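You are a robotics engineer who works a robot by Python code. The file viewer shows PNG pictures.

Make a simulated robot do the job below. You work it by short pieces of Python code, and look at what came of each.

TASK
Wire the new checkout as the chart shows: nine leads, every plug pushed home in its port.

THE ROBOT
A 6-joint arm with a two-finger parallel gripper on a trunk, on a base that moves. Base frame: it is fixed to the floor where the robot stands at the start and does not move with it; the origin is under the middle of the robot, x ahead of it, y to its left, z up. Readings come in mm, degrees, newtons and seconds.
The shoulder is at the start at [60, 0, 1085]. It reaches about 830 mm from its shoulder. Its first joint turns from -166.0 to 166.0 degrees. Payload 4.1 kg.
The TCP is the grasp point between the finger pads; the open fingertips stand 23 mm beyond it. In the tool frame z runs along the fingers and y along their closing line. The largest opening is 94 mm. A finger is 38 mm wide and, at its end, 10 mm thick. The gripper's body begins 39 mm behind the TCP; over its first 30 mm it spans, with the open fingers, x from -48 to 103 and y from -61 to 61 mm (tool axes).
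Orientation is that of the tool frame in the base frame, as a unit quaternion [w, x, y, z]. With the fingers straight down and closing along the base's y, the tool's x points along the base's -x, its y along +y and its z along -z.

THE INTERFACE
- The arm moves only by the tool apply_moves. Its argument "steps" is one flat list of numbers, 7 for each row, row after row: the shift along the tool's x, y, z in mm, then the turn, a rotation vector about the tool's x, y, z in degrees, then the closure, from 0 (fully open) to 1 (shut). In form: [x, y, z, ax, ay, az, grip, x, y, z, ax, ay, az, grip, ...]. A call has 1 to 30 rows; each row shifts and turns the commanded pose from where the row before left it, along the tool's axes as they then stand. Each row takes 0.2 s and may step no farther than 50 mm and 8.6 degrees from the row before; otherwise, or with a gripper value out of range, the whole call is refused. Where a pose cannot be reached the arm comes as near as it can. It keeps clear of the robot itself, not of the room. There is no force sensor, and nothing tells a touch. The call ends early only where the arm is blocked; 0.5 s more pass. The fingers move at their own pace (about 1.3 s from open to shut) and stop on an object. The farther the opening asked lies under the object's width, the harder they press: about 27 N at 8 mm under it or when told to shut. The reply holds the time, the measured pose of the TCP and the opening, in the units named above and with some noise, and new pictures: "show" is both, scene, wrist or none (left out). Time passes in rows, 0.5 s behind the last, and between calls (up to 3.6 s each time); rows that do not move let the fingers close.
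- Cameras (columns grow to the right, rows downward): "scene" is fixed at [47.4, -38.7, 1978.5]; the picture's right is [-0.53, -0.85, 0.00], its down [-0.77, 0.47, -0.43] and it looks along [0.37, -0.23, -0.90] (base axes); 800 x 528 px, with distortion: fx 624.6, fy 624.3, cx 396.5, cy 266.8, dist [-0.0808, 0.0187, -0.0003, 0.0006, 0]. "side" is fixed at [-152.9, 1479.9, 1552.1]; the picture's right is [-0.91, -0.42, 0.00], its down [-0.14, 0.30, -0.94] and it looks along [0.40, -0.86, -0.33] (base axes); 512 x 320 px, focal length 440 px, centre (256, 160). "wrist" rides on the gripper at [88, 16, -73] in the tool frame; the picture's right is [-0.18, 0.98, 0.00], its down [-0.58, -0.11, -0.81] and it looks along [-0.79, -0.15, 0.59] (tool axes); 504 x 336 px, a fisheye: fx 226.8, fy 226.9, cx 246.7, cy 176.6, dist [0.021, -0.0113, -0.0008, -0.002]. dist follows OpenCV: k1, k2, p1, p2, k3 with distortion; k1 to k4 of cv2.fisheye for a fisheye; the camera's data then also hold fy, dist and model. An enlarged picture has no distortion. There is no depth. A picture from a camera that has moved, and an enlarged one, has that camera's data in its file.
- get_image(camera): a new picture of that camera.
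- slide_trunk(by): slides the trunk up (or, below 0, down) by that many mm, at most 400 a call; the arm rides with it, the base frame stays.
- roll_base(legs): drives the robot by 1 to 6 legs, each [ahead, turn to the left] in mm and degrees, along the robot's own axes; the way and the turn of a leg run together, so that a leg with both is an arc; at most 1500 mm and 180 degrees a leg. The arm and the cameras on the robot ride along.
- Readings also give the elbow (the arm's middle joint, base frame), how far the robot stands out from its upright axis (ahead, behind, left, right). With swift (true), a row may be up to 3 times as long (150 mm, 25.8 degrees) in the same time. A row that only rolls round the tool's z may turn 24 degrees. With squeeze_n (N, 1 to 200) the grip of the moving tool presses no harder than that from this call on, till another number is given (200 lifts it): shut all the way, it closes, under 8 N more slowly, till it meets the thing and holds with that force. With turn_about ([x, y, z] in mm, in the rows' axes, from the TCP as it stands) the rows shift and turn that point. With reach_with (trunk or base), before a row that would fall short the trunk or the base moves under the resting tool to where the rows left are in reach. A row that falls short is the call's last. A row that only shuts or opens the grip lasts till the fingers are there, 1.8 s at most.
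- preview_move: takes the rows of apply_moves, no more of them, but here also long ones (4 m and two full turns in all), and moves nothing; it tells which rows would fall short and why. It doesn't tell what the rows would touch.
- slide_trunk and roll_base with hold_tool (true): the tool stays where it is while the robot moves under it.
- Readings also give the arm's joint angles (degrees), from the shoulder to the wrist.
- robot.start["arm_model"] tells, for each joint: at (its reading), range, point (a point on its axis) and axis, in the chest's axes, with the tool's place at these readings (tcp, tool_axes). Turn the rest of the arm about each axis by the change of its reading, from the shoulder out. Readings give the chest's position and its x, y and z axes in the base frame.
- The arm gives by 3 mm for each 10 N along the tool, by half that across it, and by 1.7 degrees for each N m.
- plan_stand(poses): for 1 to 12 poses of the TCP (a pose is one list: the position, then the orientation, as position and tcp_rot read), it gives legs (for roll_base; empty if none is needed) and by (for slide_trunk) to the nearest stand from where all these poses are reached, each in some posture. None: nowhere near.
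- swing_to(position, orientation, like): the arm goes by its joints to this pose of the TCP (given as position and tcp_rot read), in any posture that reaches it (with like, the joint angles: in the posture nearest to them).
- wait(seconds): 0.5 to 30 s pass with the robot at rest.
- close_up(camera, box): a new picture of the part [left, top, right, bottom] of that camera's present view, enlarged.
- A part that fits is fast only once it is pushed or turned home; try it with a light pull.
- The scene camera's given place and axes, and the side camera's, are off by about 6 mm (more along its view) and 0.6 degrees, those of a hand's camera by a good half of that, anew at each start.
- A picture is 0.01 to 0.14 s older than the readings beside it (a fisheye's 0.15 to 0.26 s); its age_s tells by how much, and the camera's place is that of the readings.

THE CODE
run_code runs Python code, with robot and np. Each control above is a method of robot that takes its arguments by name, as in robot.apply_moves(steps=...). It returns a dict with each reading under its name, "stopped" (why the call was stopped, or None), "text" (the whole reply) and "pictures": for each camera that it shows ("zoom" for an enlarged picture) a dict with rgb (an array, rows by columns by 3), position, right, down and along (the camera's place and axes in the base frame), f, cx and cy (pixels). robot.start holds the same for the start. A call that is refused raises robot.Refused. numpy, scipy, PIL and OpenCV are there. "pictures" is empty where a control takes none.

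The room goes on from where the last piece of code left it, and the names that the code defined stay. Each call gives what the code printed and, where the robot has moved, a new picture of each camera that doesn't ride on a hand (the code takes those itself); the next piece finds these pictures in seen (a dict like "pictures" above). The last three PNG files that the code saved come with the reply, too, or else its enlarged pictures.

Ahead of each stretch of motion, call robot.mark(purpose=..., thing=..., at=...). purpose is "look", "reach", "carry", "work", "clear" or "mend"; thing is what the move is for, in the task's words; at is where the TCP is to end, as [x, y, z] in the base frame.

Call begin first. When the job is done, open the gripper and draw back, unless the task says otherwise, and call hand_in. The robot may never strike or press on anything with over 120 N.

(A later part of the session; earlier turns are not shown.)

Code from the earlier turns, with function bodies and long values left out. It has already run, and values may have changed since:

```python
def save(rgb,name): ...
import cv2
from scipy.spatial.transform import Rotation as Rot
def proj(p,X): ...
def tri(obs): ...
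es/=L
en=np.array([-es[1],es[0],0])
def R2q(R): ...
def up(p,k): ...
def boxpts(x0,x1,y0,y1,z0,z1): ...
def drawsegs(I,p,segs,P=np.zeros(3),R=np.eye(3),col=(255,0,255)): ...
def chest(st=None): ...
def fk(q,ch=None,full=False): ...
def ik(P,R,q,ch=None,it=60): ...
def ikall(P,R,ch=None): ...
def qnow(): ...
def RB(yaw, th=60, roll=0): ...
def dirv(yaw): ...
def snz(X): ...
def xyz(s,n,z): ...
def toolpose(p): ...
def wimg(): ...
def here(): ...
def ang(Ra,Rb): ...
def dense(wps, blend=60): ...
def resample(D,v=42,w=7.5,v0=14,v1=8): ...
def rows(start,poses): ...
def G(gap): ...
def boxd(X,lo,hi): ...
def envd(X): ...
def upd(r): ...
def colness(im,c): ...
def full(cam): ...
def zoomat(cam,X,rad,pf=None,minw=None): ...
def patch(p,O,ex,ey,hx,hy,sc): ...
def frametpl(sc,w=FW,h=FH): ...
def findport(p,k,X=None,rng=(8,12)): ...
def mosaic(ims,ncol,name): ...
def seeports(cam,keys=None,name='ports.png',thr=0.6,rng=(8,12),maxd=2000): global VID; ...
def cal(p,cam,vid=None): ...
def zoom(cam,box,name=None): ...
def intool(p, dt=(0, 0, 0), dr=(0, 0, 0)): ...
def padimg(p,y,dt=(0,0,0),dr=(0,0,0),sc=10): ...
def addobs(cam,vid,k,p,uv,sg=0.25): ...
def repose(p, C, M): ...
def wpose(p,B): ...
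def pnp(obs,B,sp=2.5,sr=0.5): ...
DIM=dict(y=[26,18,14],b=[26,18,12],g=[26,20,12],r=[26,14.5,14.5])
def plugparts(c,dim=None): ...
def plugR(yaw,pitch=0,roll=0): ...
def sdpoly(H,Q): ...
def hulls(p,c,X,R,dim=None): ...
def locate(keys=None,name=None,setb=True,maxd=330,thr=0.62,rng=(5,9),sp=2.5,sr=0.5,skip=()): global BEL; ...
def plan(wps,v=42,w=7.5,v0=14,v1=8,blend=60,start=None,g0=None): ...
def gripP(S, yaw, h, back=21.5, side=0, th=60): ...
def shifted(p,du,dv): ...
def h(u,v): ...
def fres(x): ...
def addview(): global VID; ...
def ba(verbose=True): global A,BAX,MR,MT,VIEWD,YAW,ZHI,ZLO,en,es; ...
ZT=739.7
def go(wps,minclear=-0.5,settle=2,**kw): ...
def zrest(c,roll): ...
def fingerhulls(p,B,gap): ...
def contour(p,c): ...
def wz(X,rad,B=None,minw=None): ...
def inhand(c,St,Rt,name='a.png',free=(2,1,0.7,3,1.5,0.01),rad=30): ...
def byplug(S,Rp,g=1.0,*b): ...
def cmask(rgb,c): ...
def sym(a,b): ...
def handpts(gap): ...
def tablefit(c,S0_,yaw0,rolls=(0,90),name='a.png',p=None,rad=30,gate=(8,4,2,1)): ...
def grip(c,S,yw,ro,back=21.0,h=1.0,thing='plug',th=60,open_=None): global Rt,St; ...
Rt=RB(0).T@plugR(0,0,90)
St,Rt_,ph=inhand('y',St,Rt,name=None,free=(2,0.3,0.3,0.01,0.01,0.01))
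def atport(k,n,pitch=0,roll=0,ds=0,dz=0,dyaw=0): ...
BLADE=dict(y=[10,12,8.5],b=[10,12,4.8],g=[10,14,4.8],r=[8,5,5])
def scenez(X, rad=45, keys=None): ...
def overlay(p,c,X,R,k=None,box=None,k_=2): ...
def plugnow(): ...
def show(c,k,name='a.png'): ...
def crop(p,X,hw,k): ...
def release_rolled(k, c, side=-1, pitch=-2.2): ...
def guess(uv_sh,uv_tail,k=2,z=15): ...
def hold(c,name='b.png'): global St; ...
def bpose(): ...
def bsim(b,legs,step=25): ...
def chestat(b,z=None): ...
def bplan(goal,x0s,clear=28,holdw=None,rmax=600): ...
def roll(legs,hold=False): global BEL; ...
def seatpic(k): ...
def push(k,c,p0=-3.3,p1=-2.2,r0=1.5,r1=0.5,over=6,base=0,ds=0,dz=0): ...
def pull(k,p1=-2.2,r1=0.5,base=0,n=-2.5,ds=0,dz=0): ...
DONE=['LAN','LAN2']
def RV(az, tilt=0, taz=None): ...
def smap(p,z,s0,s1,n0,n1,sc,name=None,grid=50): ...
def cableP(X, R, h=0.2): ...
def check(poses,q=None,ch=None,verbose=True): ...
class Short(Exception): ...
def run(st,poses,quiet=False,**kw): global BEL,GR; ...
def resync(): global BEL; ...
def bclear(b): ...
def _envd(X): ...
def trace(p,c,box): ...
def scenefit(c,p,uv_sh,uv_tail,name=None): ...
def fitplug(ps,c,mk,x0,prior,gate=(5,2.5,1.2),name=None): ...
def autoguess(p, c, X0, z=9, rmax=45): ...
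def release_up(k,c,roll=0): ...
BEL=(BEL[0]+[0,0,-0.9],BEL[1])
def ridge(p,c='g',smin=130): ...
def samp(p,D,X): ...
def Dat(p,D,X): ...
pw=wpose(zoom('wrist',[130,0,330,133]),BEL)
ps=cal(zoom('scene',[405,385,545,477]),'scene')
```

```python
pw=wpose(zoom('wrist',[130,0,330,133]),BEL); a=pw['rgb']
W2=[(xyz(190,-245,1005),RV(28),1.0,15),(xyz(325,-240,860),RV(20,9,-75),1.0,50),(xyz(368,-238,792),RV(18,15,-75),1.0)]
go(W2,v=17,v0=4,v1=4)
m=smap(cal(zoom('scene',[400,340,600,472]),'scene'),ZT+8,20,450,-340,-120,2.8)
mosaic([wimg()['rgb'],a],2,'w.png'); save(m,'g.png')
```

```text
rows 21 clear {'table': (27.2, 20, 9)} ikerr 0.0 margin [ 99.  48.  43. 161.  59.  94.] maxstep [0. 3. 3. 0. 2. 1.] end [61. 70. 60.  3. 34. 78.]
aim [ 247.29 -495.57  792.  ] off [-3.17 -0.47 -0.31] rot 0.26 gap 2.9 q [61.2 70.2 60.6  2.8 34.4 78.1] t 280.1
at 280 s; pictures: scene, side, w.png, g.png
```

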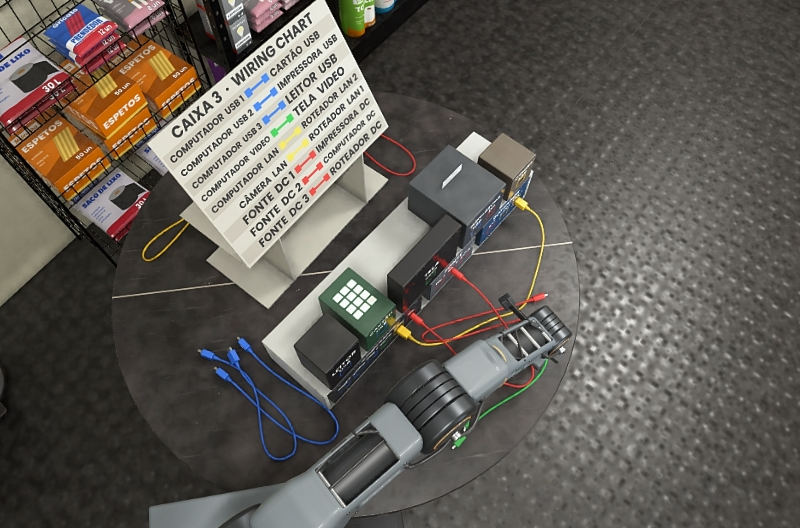

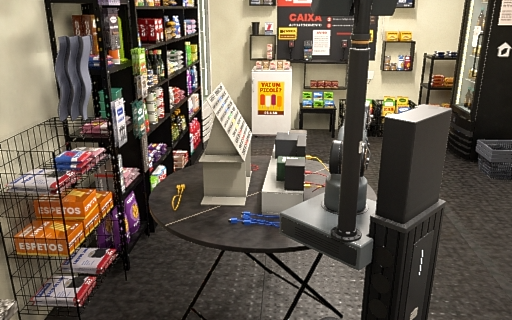

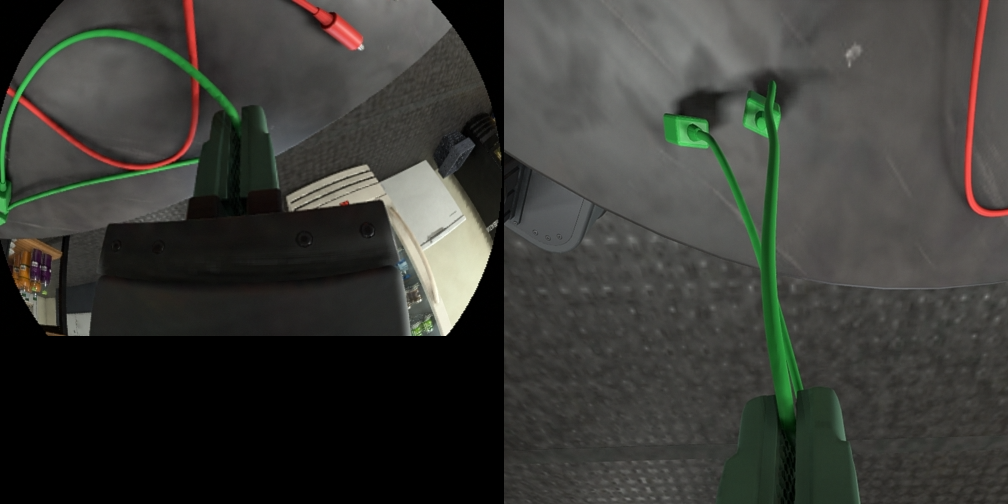

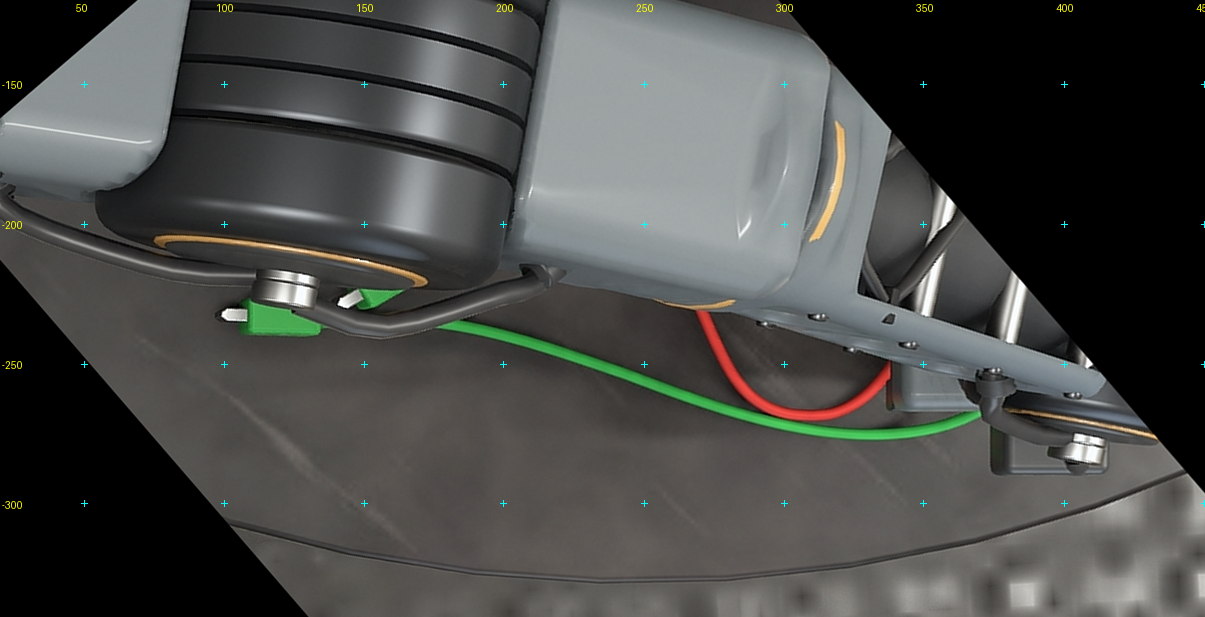

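```python
S=xyz(148,-225,ZT+11); yw=132
Ph=gripP(S,yw,50,21)
print([(np.round(q),round(m,1)) for q,m in ikall(Ph,RB(yw))],[(np.round(q),round(m,1)) for q,m in ikall(Ph-[0,0,49],RB(yw))])
g=G(24)
W=[(BEL[0]+[0,0,45]-8*es,BEL[1],g,25),(xyz(270,-220,875),RB(75,25),g,60),(Ph,RB(yw),G(26))]
st,poses=plan(W,v=35,w=8,v0=8,g0=g); _=check(poses)
```

```text
[(array([ 53.,  76.,  60., -22., 101., -17.]), 14.3), (array([  53.,   76.,   60.,  158., -101.,  163.]), 6.0)] [(array([ 53.,  85.,  52., -22., 100., -17.]), 14.9), (array([  53.,   85.,   52.,  158., -100.,  163.]), 6.0)]
rows 20 clear {'table': (38.3, 0, 9)} ikerr 0.0 margin [100.  42.  51. 142.  14.  94.] maxstep [ 1.  4.  4.  4.  6. 10.] end [ 53.  76.  60. -22. 101. -17.]
at 280 s; pictures: none, as the robot has not moved
```

```python
resync()
robot.mark(purpose='clear',thing='let go of the green loop',at=list(BEL[0]+[0,0,45]))
run(BEL,[(BEL[0]-[0,0,7],BEL[1],1.0),(BEL[0]-[0,0,10],BEL[1],G(24))],quiet=True); run(BEL,[(BEL[0],BEL[1],G(24))],quiet=True)
ps=cal(zoom('scene',[400,340,600,472]),'scene'); a=smap(ps,ZT+8,20,450,-340,-120,2.8)
W=[(BEL[0]+[0,0,50]-10*es,BEL[1],g,25),(xyz(270,-220,880),RB(75,25),g,60),(Ph,RB(yw),G(26))]
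robot.mark(purpose='reach',thing='plug of the green lead',at=list(Ph))
go(W,v=35,w=8,v0=8)
locate(skip=DONE); save(wimg()['rgb'],'w.png')
b=smap(cal(zoom('scene',[400,340,600,472]),'scene'),ZT+8,20,450,-340,-120,2.8); mosaic([a,b],1,'g.png')
save(wz(S,45)['rgb'],'a.png')
```

```text
rows 20 clear {'table': (27.7, 0, 9)} ikerr 0.0 margin [100.  42.  52. 142.  14.  94.] maxstep [ 1.  5.  4.  4.  6. 10.] end [ 53.  76.  60. -22. 101. -17.]
aim [ 213.21 -305.54  817.65] off [1.04 0.1  0.72] rot 0.30 gap 26.0 q [ 52.4  76.   60.2 -21.9 100.6 -17.1] t 285.9
too few ports 1
at 286 s; pictures: scene, side, w.png, g.png, a.png
```

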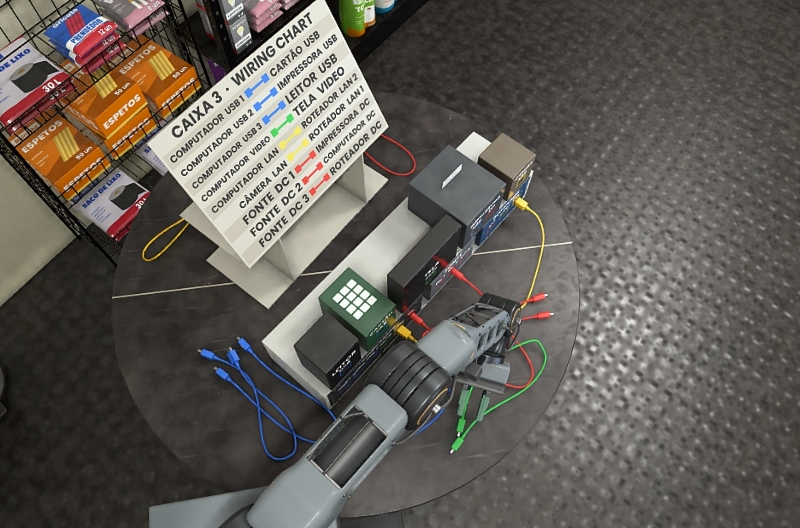

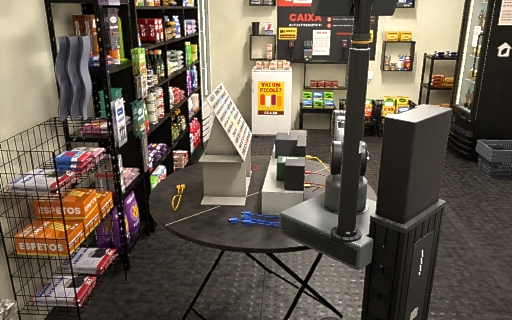

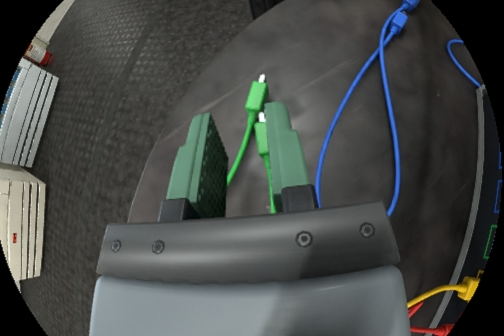

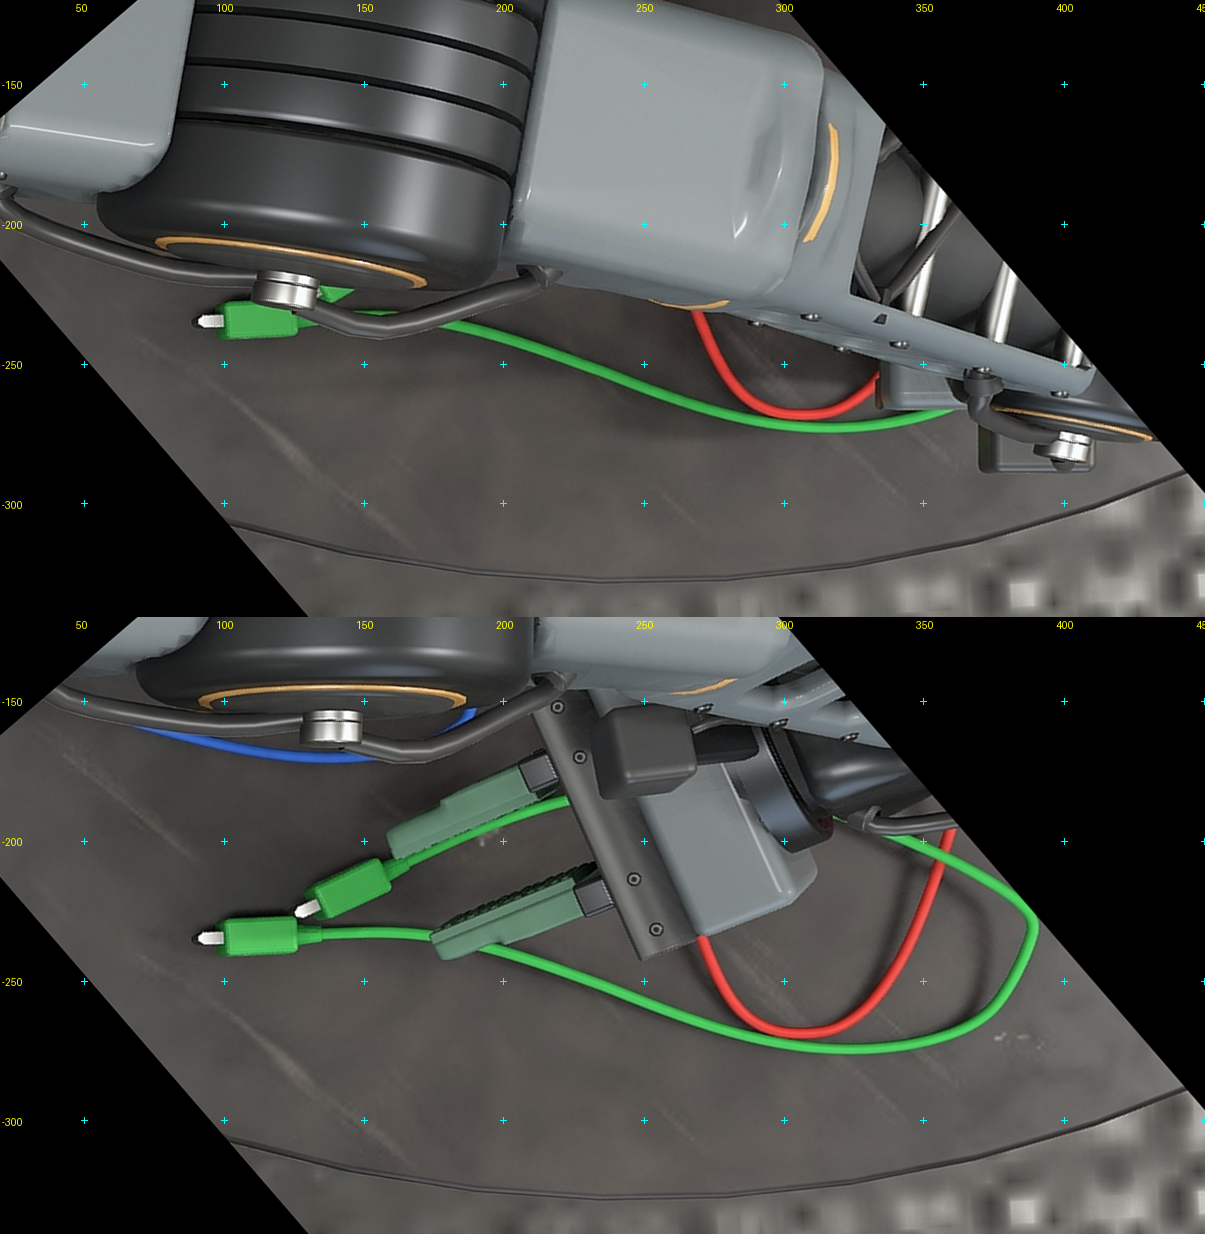

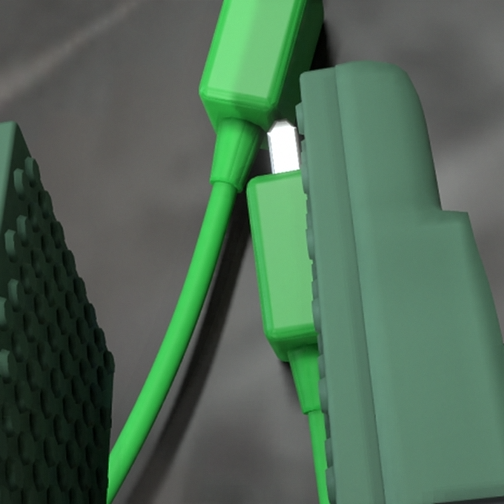

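```python
def cmask(rgb,c):
    h=cv2.cvtColor(cv2.GaussianBlur(rgb,(0,0),0.9),cv2.COLOR_RGB2HSV).astype(int); H,S,Vv=h[...,0],h[...,1],h[...,2]
    m={'y':(H>14)&(H<38)&(S>105),'b':(H>100)&(H<122)&(S>125),'r':((H<8)|(H>172))&(S>115),'g':(H>52)&(H<68)&(S>92)}[c]
    return (m&(Vv>14)).astype(np.uint8)
SL=xyz(99,-233,ZT+11)
pw=wz(SL+10*es,30); ps=cal(zoomat('scene',SL+25*es,40,cal(full('scene'),'scene'),minw=88),'scene')
x_,e_,n_,ims=fitplug([pw,ps],'g',lambda x:(np.r_[x[:2],ZT+x[4]/2],plugR(x[2],0,90),(x[3],x[4],x[5])),np.r_[SL[:2],109,26,22,11.5],[10,10,15,3,3,3],gate=(5,3,1.5,0.8),name='a.png'); print(x_,e_,n_)
print(cv2.cvtColor(pw['rgb'],cv2.COLOR_RGB2HSV)[::56,::56,0])
```

```text
[ 168.94 -240.41  110.3    25.28   19.54   12.73] 0.15666385172076286 458
[[45 30  0  0 40  0 24 30 40]
 [30 20 30 30 45 30 20 30 30]
 [30 30 45 15 30 66 30 45 40]
 [20 30 45 30 64 60 50 60 60]
 [40 20 45 60 64 64 45 60 60]
 [30 40 60 65 64 63 45 60 45]
 [40 20 45 64 64 63 75 72 45]
 [30 30 30 65 64 74 74 73 70]
 [20 20 23 65 63 75 72 73 72]]
at 286 s; pictures: a.png
```

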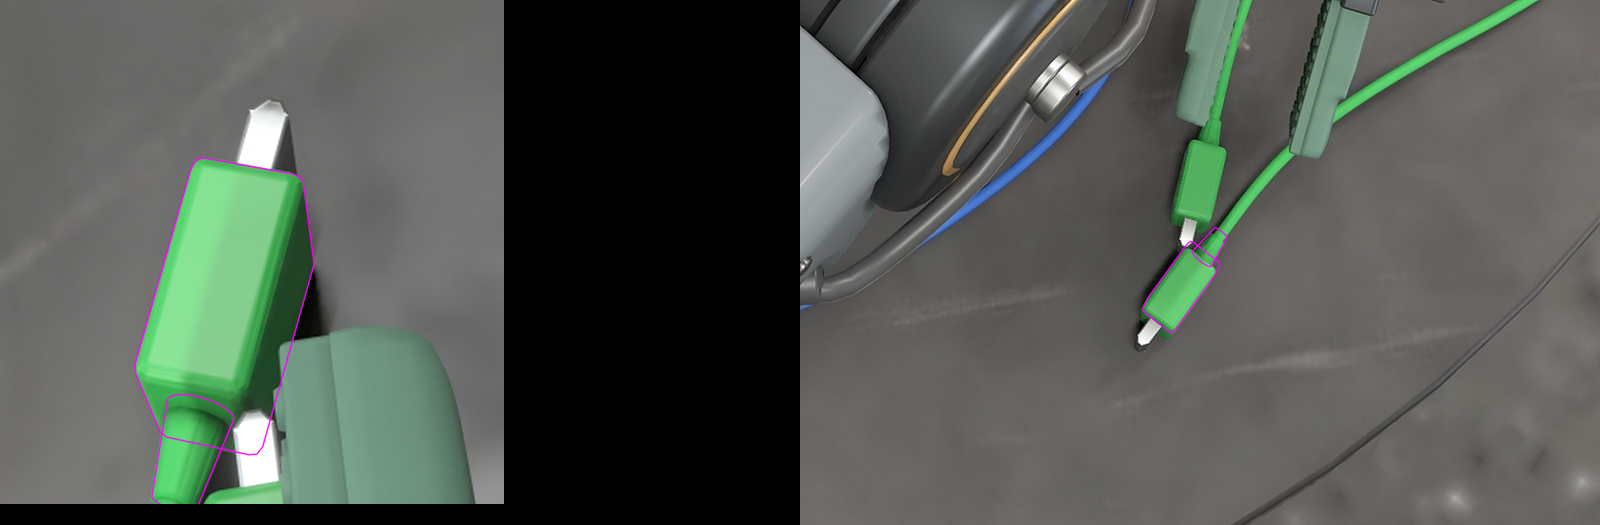

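```python
DIM['g']=[26,20,13]; DIM['b']=[26,18,13]
S0=xyz(133,-222,ZT+10); pw=wz(S0+10*es,32)
mk=lambda x:(np.r_[x[:2],ZT+10],plugR(x[2],0,90),None)
x_,e_,n_,ims=fitplug([pw],'g',mk,np.r_[S0[:2],135],[10,10,15],gate=(4,2,1)); print(x_,e_,n_)
x2,e_,n_,ims2=fitplug([ps],'g',mk,np.r_[S0[:2],135],[10,10,15],gate=(4,2,1)); print(x2,e_,n_)
x3,e_,n_,_=fitplug([ps],'g',mk,np.r_[SL[:2],110],[10,10,15],gate=(4,2,1)); print('long scene',x3,e_,n_)
x4,e_,n_,_=fitplug([wz(SL+10*es,30)],'g',mk,np.r_[SL[:2],110],[10,10,15],gate=(4,2,1)); print('long wrist',x4,e_,n_)
S=np.r_[x_[:2],ZT+10]; yw=x_[2]
def footprint(p,P,R,gap,col=(255,255,0),im=None):
    im=p['rgb'].copy() if im is None else im
    for sy in(-1,1):
        Q=np.array([(-19,sy*gap/2,23),(-19,sy*(gap/2+10),23),(-19,sy*(gap/2+11),5),(-19,sy*gap/2,5)])@R.T+P
        Q2=np.array([(-19,sy*gap/2,23),(-19,sy*(gap/2+10),23),(-5,sy*(gap/2+10),23),(-5,sy*gap/2,23)])@R.T+P
        for q in(Q,Q2): cv2.polylines(im,[np.round(proj(p,q)*16).astype(np.int32)],True,col,1,cv2.LINE_AA,4)
    return im
Pg=gripP(S,yw,1,21)
mosaic([footprint(pw,Pg,RB(yw),19,im=ims[0]),footprint(ps,Pg,RB(yw),19,im=ims2[0])],2,'a.png')
```

```text
[ 190.56 -268.5   133.13] 0.19311404066821072 198
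[ 189.41 -266.29  132.32] 0.22071836148176352 161
long scene [ 167.98 -237.9   110.29] 0.23149374961120978 141
long wrist [ 169.12 -240.56  110.55] 0.2383996266726194 328
at 286 s; pictures: a.png
```

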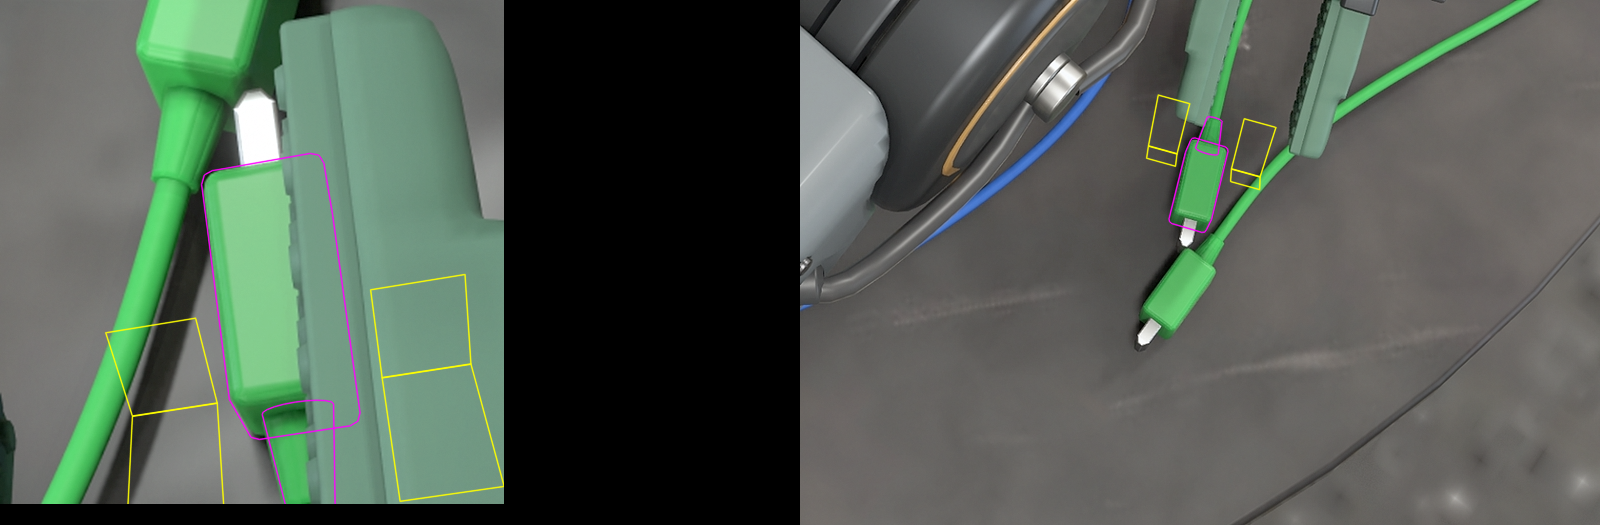

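```python
grip('g',S,yw,90,back=21,h=1.3,thing='plug of the green lead',open_=19)
hold('g'); St[1]=0; print(St)
k='VIDEO'
for n_ in (-18,6):
    w=byplug(*atport(k,n_,-3.5,2)); print(n_,w[0],[(np.round(q),round(m,1)) for q,m in ikall(w[0],w[1])])
```

```text
rows 6 clear {'table': (1.3, 5, 0)} ikerr 0.0 margin [112.  36.  57. 142.  16. 155.] maxstep [0. 1. 1. 0. 1. 0.] end [ 52.  82.  59. -22.  96. -16.]
aim [ 212.04 -291.42  768.95] off [1.76 1.32 1.8 ] rot 0.21 gap 19.1 q [ 51.8  81.1  59.5 -21.9  96.2 -15.8] t 287.4
aim [ 212.04 -291.42  768.95] off [1.71 1.24 1.89] rot 0.21 gap 11.9 q [ 51.8  81.   59.6 -21.9  96.1 -15.8] t 288.2
in hand: fwd,left,up,yaw,pitch,roll [ 0.19  0.47  0.28  0.    0.   -0.  ] err 0.44 258 shoulder [ 31.6    0.47 -18.97]
[-0.63  0.   36.86]
-18 [ 359.74 -229.94  791.9 ] [(array([ 63.,  73., 111., 109.,  87., -94.]), 27.8), (array([ 63.,  73., 111., -71., -87.,  86.]), 27.8)]
6 [ 382.58 -222.58  791.9 ] [(array([ 59.,  73., 112., 113.,  88., -94.]), 27.3), (array([ 59.,  73., 112., -67., -88.,  86.]), 27.3)]
at 288 s; pictures: scene, side, b.png
```

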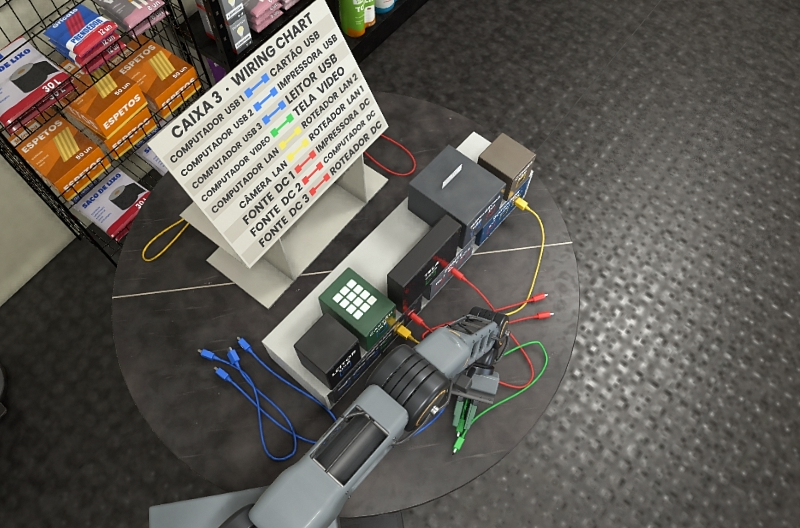

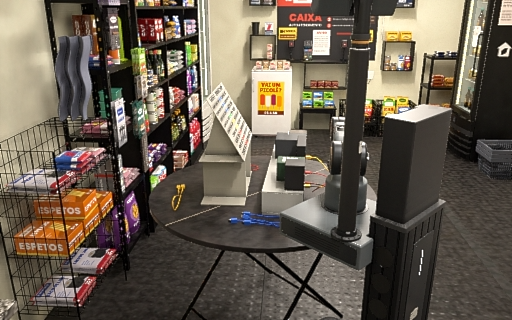

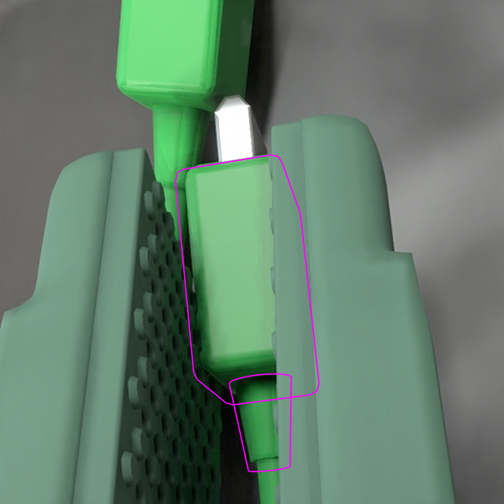

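```python
St=RB(0).T@np.array([31.6,0,-19.8])
W=[(BEL[0]+[3,-3,50],BEL[1],1.0,25),
   byplug(xyz(165,-120,850),plugR(70,-3,55),1.0,60),
   byplug(*atport(k,-55,-4,12,dz=18,dyaw=6),1.0,25),
   byplug(*atport(k,-18,-3.5,2))]
st,poses=plan(W,v=34,w=8,v0=8,v1=4); _=check(poses)
for p_,r_,g_ in poses[-4:]: print((p_+handpts(12)[:,:3]@r_.T)[:,2].min()-ZT)
robot.mark(purpose='carry',thing='green plug to COMPUTADOR VIDEO',at=list(W[-1][0]))
go(W,v=34,w=8,v0=8,v1=4)
locate(skip=DONE,name='b.png'); show('g',k)
```

```text
rows 21 clear {'table': (7.1, 20, 18), 'rack': (19.5, 20, 35)} ikerr 0.0 margin [94. 39. 36. 55. 14. 78.] maxstep [ 3.  4.  6.  9.  5. 10.] end [ 63.  73. 111. 109.  87. -94.]
31.332627590099037
19.71594549657891
11.168902708178734
7.080989680486482
rows 21 clear {'table': (7.1, 20, 18), 'rack': (19.5, 20, 35)} ikerr 0.0 margin [94. 39. 36. 55. 14. 78.] maxstep [ 3.  4.  6.  9.  5. 10.] end [ 63.  73. 111. 109.  87. -94.]
aim [ 359.49 -229.15  791.93] off [1.31 0.34 0.75] rot 0.33 gap 11.9 q [ 62.5  72.4 111.8 109.3  87.2 -94.2] t 292.9
too few ports 1
shoulder from port s,n,z [  0.   -17.99   0.31] scene reg [[0.3, 1.6], [0.3, 1.7], [0.3, 1.8], [0.7, 1.4], [0.6, 1.7]]
at 293 s; pictures: scene, side, b.png, a.png
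```

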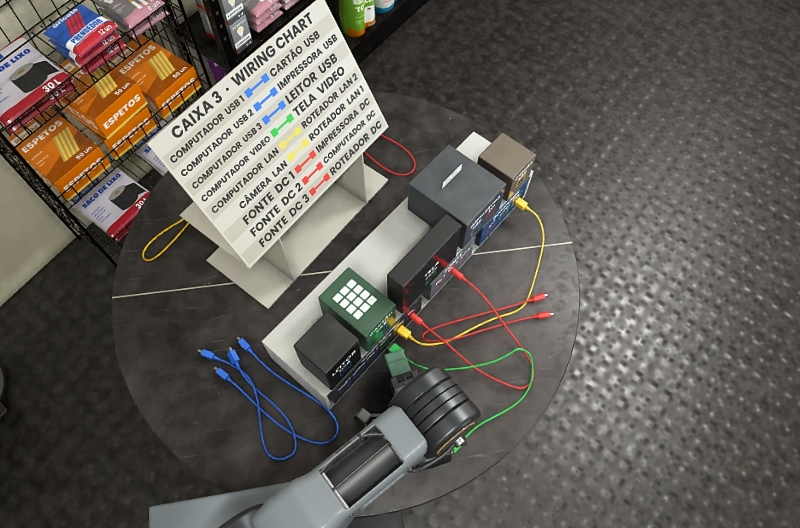

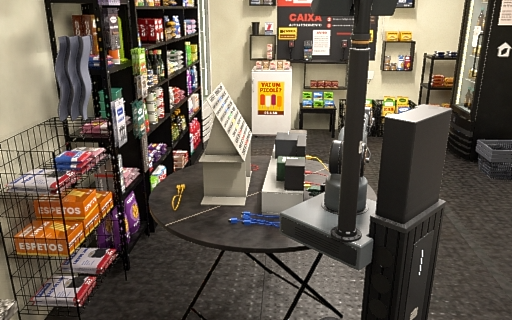

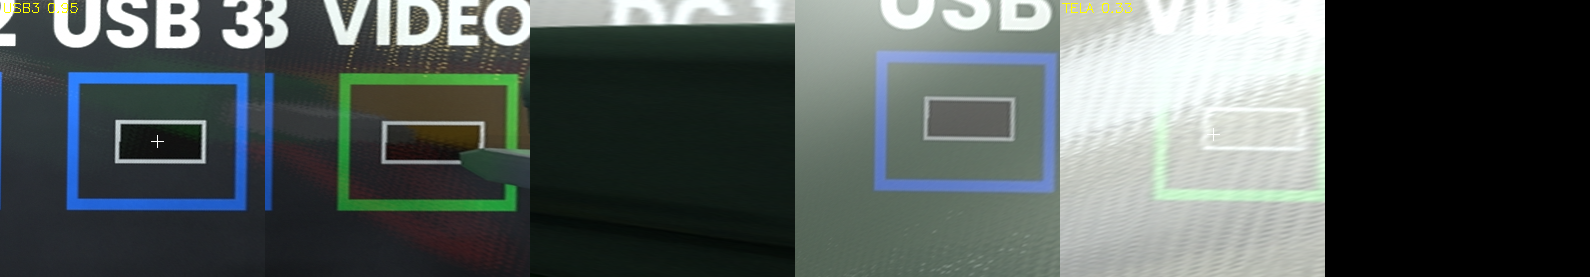

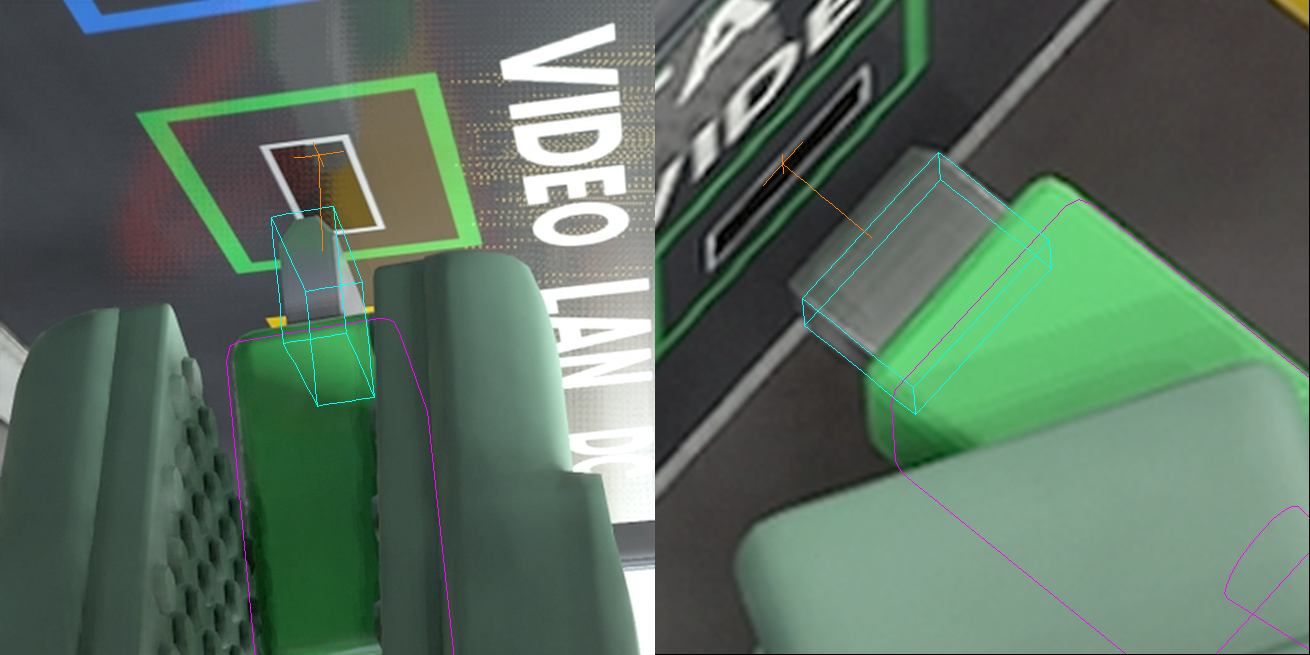

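```python
locate(skip=DONE+['DC1','TELA'],rng=(9,14),name='b.png'); locate(skip=DONE+['DC1'],name='b.png')
BLADE['g']=[9,14,4.6]
show('g',k)
```

```text
locate 3 shift s,n,z [-1.44  2.    0.06] rot [-0.33  0.24 -0.14] res 0.02 0.03 sd [0.32 0.28 0.23]
locate 4 shift s,n,z [-0.05  0.06 -0.  ] rot [-0.06 -0.02 -0.17] res 0.01 0.02 sd [0.22 0.18 0.15]
shoulder from port s,n,z [ -1.31 -16.06   0.29] scene reg [[0.4, 1.6], [0.4, 1.7], [0.4, 1.8], [0.7, 1.4], [0.6, 1.8]]
at 293 s; pictures: b.png, a.png
```

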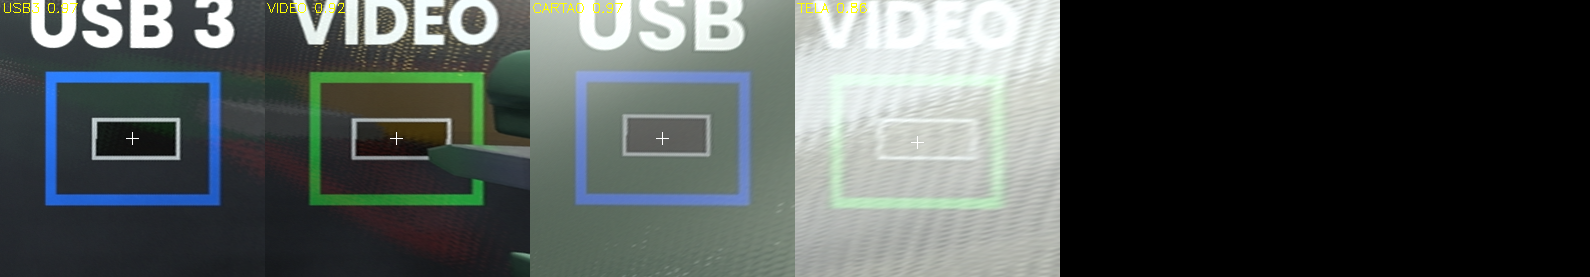

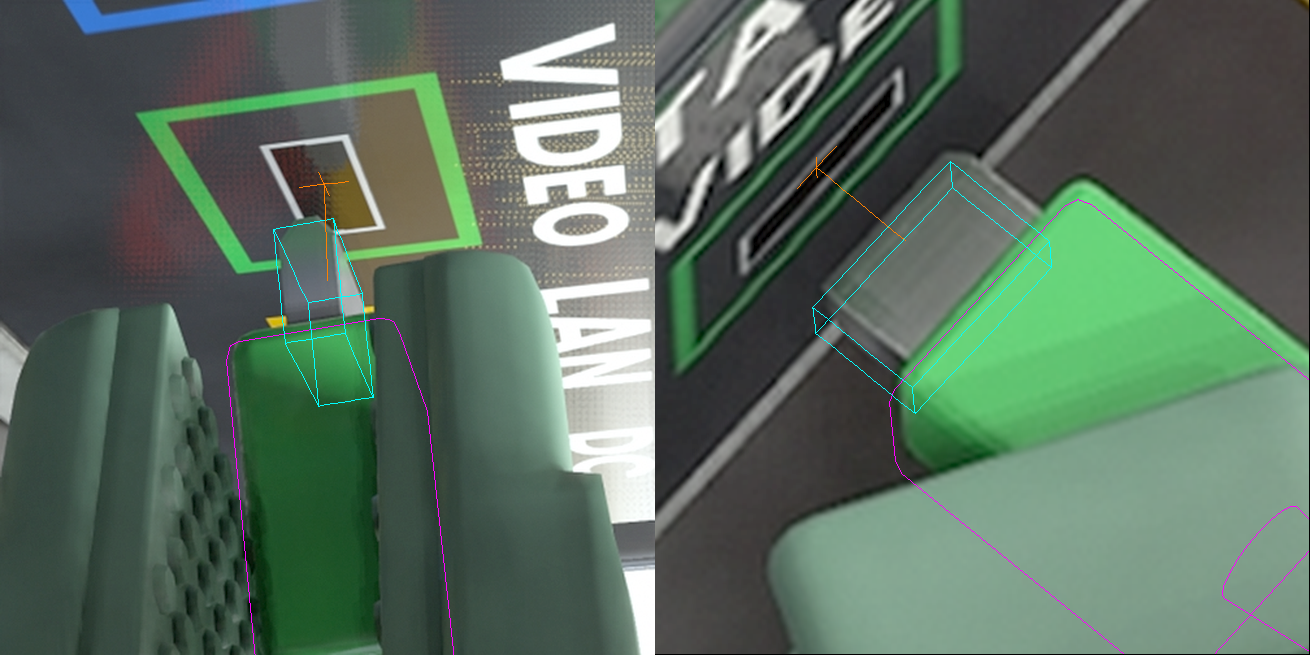

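```python
def refit(c,k,free=(1.5,0.3,1.5,0.01,2,0.01),setv=True):
    global St,Rt
    X,R=plugnow(); pw=wz(X+R@[-8,0,0],26); ps=up(scenez(X),1); Lv=RB(0).T
    uv=proj(ps,X)[0]; 
    def loc(x): return St+Lv@x[:3],Lv@plugR(x[3],x[4],x[5])@Lv.T@Rt
    def mk(x): a,b=loc(x); return BEL[0]+BEL[1]@a,BEL[1]@b,None
    x,e,n,ims=fitplug([pw,ps],c,mk,np.zeros(6),free,gate=(2,1.2,0.7))
    print('refit fwd,left,up,yaw,pitch,roll',x,'err %.2f'%e,n)
    if setv: St,Rt=loc(x)
    return x
BLADE['g']=[9.5,14,4.6]
refit('g',k); show('g',k)
```

```text
refit fwd,left,up,yaw,pitch,roll [ 1.21 -0.11 -1.53 -0.    0.75  0.  ] err 0.20 347
shoulder from port s,n,z [  0.24 -14.86   0.26] scene reg [[0.4, 1.3], [0.4, 1.5], [0.4, 1.6], [0.8, 1.2], [0.6, 1.7]]
at 293 s; pictures: a.png
```

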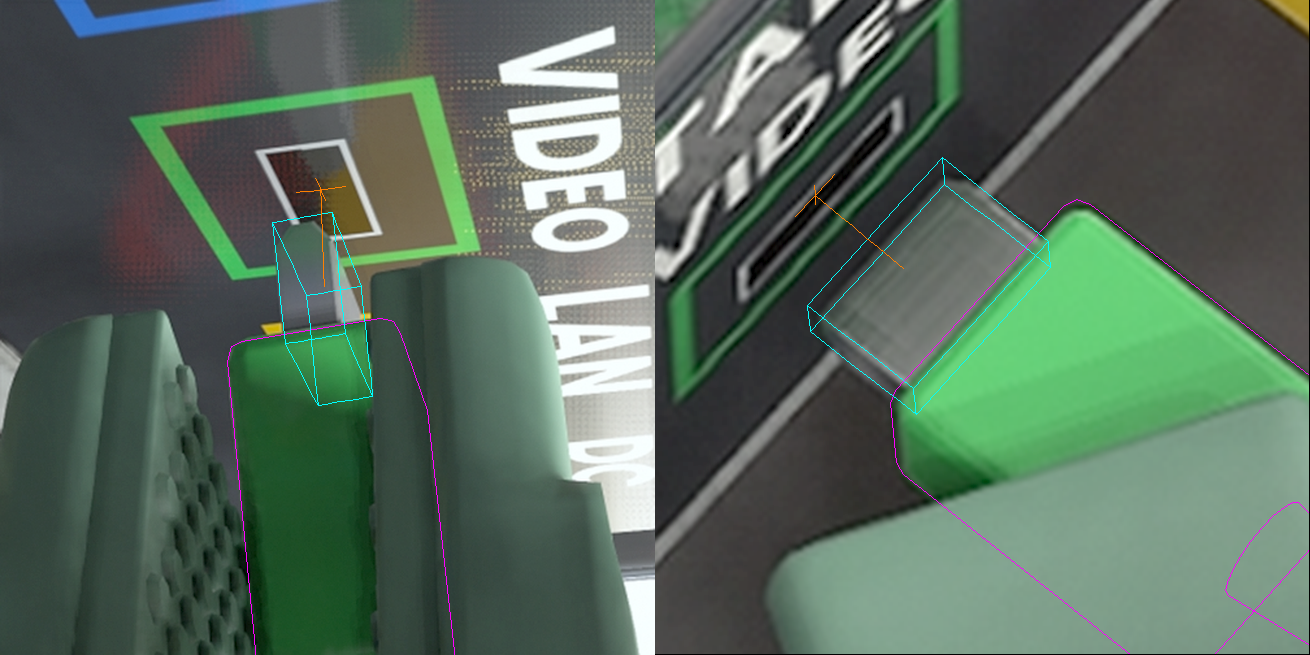

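```python
St=St+RB(0).T@[-0.5,0,0]
a,b=push(k,'g',p0=-3.3,p1=-2.4,r0=1.5,r1=0.7,over=6)
c_,d_=pull(k,p1=-2.4,r1=0.7)
mosaic([a,b,c_,d_],2,'a.png')
```

```text
rows 8 clear {'table': (4.4, 7, 18), 'rack': (-3.9, 7, 35)} ikerr 0.0 margin [102.  44.  35.  50.  25.  76.] maxstep [1. 0. 0. 1. 0. 0.] end [ 59.  74. 112. 114.  90. -96.]
aim [ 381.26 -220.07  790.72] off [-6.24 -3.28  1.65] rot 0.42 gap 11.9 q [ 59.5  73.6 111.9 113.3  89.7 -95.6] t 295.0
lag s,n,z -1.5502088014252218 -5.562843342485612 2.068332668614744
rows 4 clear {'table': (4.4, 0, 18), 'rack': (-1.4, 0, 35)} ikerr 0.0 margin [104.  44.  35.  50.  25.  76.] maxstep [0. 0. 0. 0. 0. 0.] end [ 60.  74. 112. 113.  90. -96.]
aim [ 373.17 -222.68  790.72] off [ 2.21 -1.25  0.6 ] rot 0.73 gap 11.9 q [ 60.   74.  111.  112.   90.  -95.1] t 296.3
came back by -0.16601973540216172
at 296 s; pictures: scene, side, a.png
```

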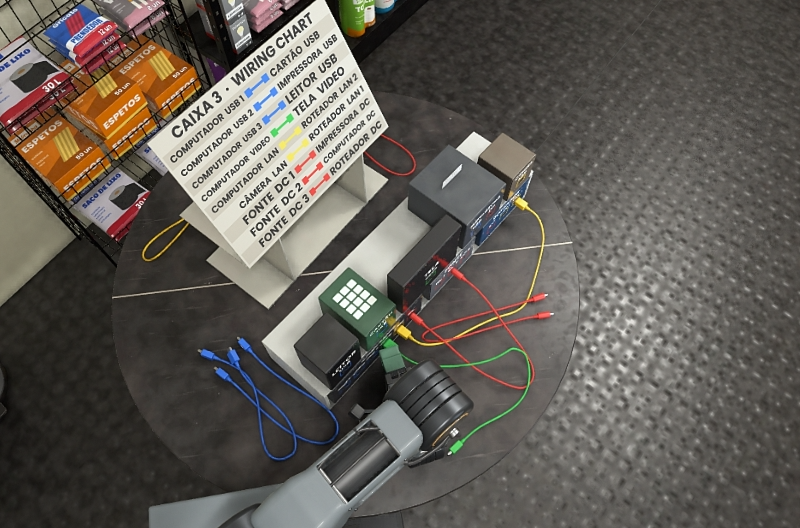

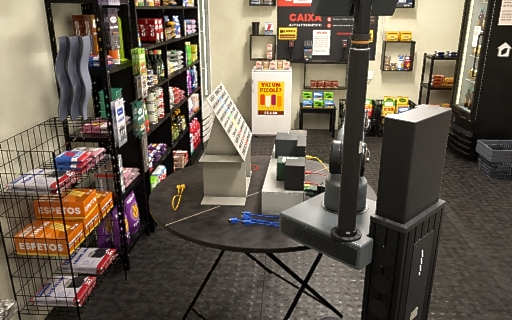

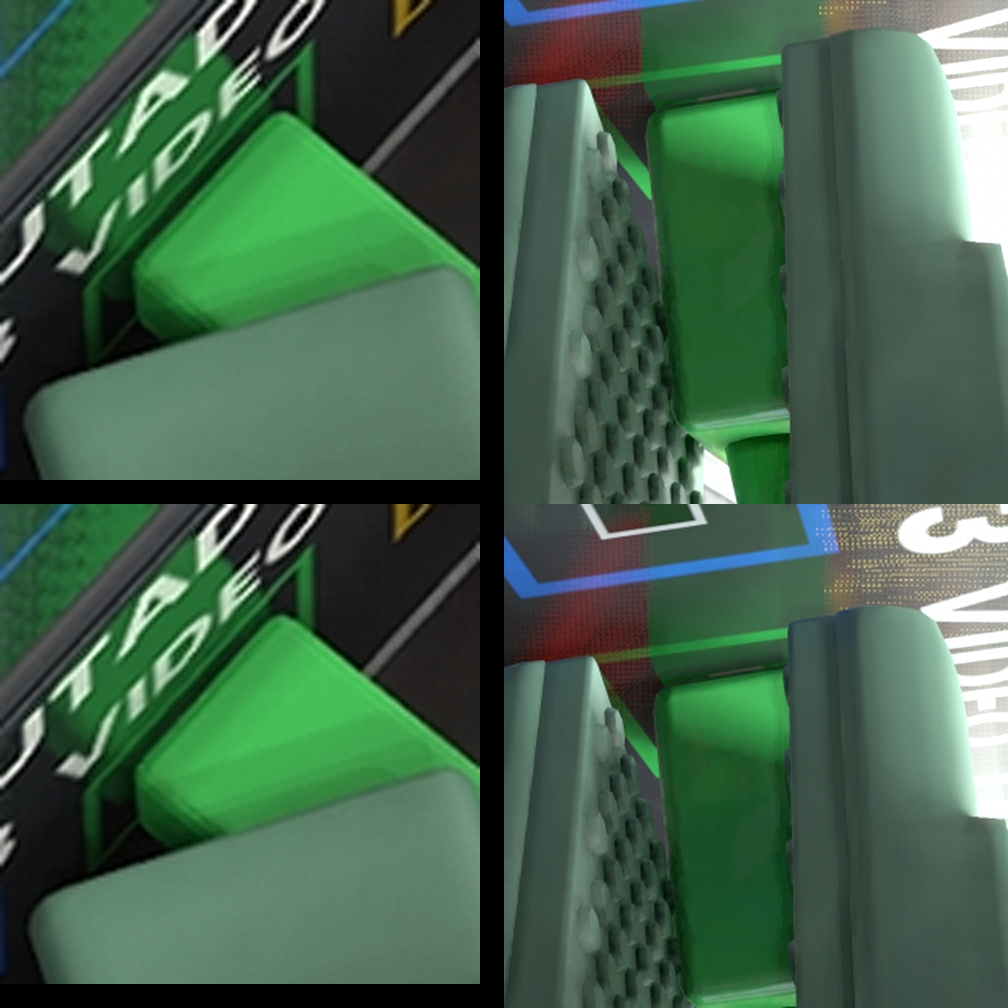

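```python
DONE.append('VIDEO')
ps=cal(zoomat('scene',SL,40,cal(full('scene'),'scene'),minw=88),'scene')
S,yw,ro=tablefit('g',np.r_[168,-238,0],110,p=ps,gate=(6,3,1.5),name=None); print(S,yw,ro)
Ph=gripP(S,yw,45,21)
W=release_rolled(k,'g',side=-1,pitch=-2.4)
W+=[(W[0][0]-22*en-8*es+[0,0,55],W[0][1]@Rot.from_rotvec([0,0,0.15]).as_matrix(),G(24),35),(xyz(135,-160,885),RB(65,52,-35),G(26),60),(Ph,RB(yw),G(28))]
robot.mark(purpose='reach',thing='free plug of the green lead',at=list(Ph))
go(W,v=36,w=8,v0=7,minclear=-1)
locate(skip=DONE,rng=(8,12)); S,yw,ro=tablefit('g',S,yw); print(S,yw,ro)
```

```text
roll 0 [ 169.92 -233.72  101.37] err 0.33 70
roll 90 [ 166.29 -232.36  100.25] err 0.22 136
[ 166.29 -232.36  749.7 ] 100.253801675555 90
rows 19 clear {'table': (5.1, 0, 18), 'rack': (9.6, 0, 35)} ikerr 0.0 margin [91. 44. 24. 53. 17. 74.] maxstep [ 3.  6.  5.  9.  6. 10.] end [64. 72. 70. -4. 98. -3.]
aim [ 171.88 -263.27  812.65] off [-0.15 -3.15 -0.66] rot 0.22 gap 27.9 q [64.2 72.7 68.9 -4.6 98.4 -3.4] t 301.9
locate 2 shift s,n,z [ 0.85 -1.13  0.53] rot [-0.07 -0.1   0.05] res 0.03 0.03 sd [1.37 1.24 1.67]
roll 0 [ 162.06 -231.06  106.07] err 0.33 255
roll 90 [ 166.71 -232.04  100.4 ] err 0.18 452
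[ 166.71 -232.04  749.7 ] 100.40090891263823 90
at 302 s; pictures: scene, side, a.png
```

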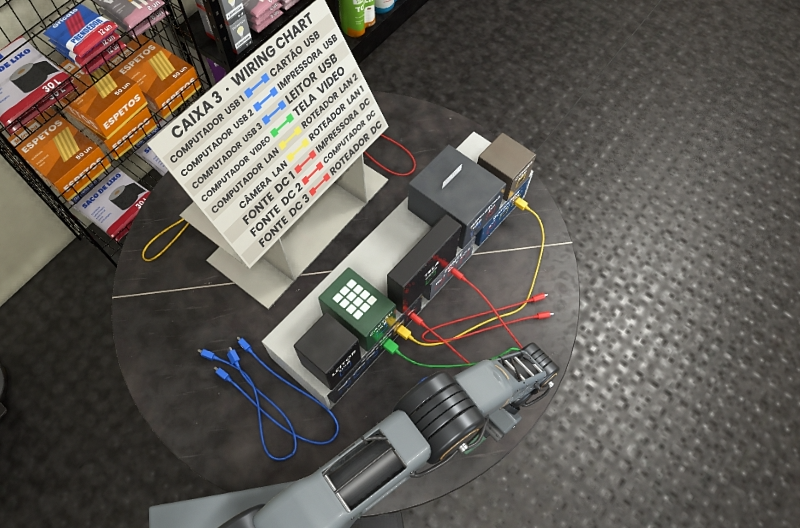

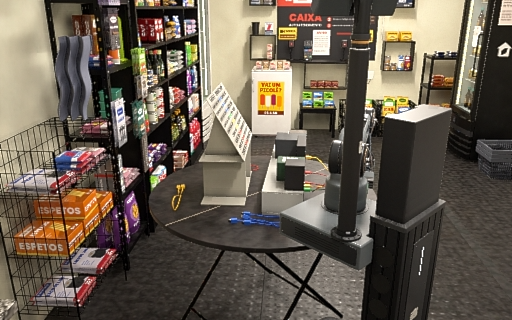

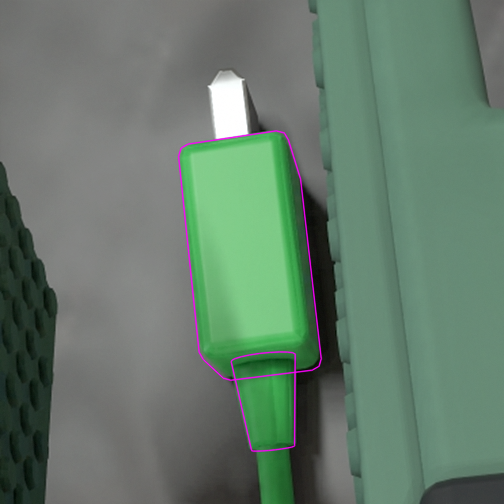

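```python
grip('g',S,yw,90,back=21.5,h=1.3,thing='free plug of the green lead',open_=23)
hold('g'); St[1]=0; print(St)
k='TELA'
W=[(BEL[0]+[3,-3,55],BEL[1],1.0,25),
   byplug(xyz(230,-150,890),plugR(62,0,55),1.0,60),
   byplug(*atport(k,-60,0,10,dz=6,ds=-6,dyaw=6),1.0,25),
   byplug(*atport(k,-16,0,0))]
st,poses=plan(W,v=36,w=8,v0=8,v1=4); _=check(poses)
robot.mark(purpose='carry',thing='green plug to TELA VIDEO',at=list(W[-1][0]))
go(W,v=36,w=8,v0=8,v1=4)
locate(skip=DONE,rng=(9,14)); locate(skip=DONE); show('g',k)
```

```text
rows 5 clear {'table': (1.3, 4, 0)} ikerr 0.0 margin [100.  39.  62. 159.  18. 169.] maxstep [0. 2. 1. 0. 0. 0.] end [64. 79. 64. -4. 97. -3.]
aim [ 172.47 -263.43  768.95] off [ 0.79 -2.08 -0.72] rot 0.42 gap 22.6 q [64.1 80.2 62.5 -4.5 97.6 -3.3] t 303.4
aim [ 172.47 -263.43  768.95] off [ 0.75 -1.95 -1.01] rot 0.43 gap 11.7 q [64.1 80.3 62.5 -4.5 97.6 -3.3] t 304.3
in hand: fwd,left,up,yaw,pitch,roll [ 1.47  0.17 -0.05 -0.   -0.    0.  ] err 0.27 292 shoulder [ 33.39   0.17 -19.3 ]
[-0.02  0.   38.57]
rows 19 clear {'table': (16.0, 0, 0), 'rack': (20.0, 18, 8)} ikerr 0.0 margin [ 94.  41.  54.  53.   9. 102.] maxstep [3. 4. 6. 9. 5. 8.] end [ 60.  65.  93. 111.  82. -70.]
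rows 19 clear {'table': (16.0, 0, 0), 'rack': (20.0, 18, 8)} ikerr 0.0 margin [ 94.  41.  54.  53.   9. 102.] maxstep [3. 4. 6. 9. 5. 8.] end [ 60.  65.  93. 111.  82. -70.]
aim [ 401.2  -358.26  881.04] off [ 1.09 -1.01 -0.71] rot 0.59 gap 11.7 q [ 59.5  65.3  93.2 110.4  81.8 -69.5] t 308.6
locate 2 shift s,n,z [-0.41 -0.8  -1.12] rot [0.09 0.07 0.  ] res 0.0 0.0 sd [0.99 0.95 0.27]
locate 2 shift s,n,z [-0.03  0.01  0.01] rot [-0.01  0.01 -0.01] res 0.0 0.0 sd [0.99 0.95 0.27]
shoulder from port s,n,z [ -0.43 -16.79  -1.18] scene reg [[0.9, 2.0], [0.7, 2.1]]
at 309 s; pictures: scene, side, b.png, a.png
```

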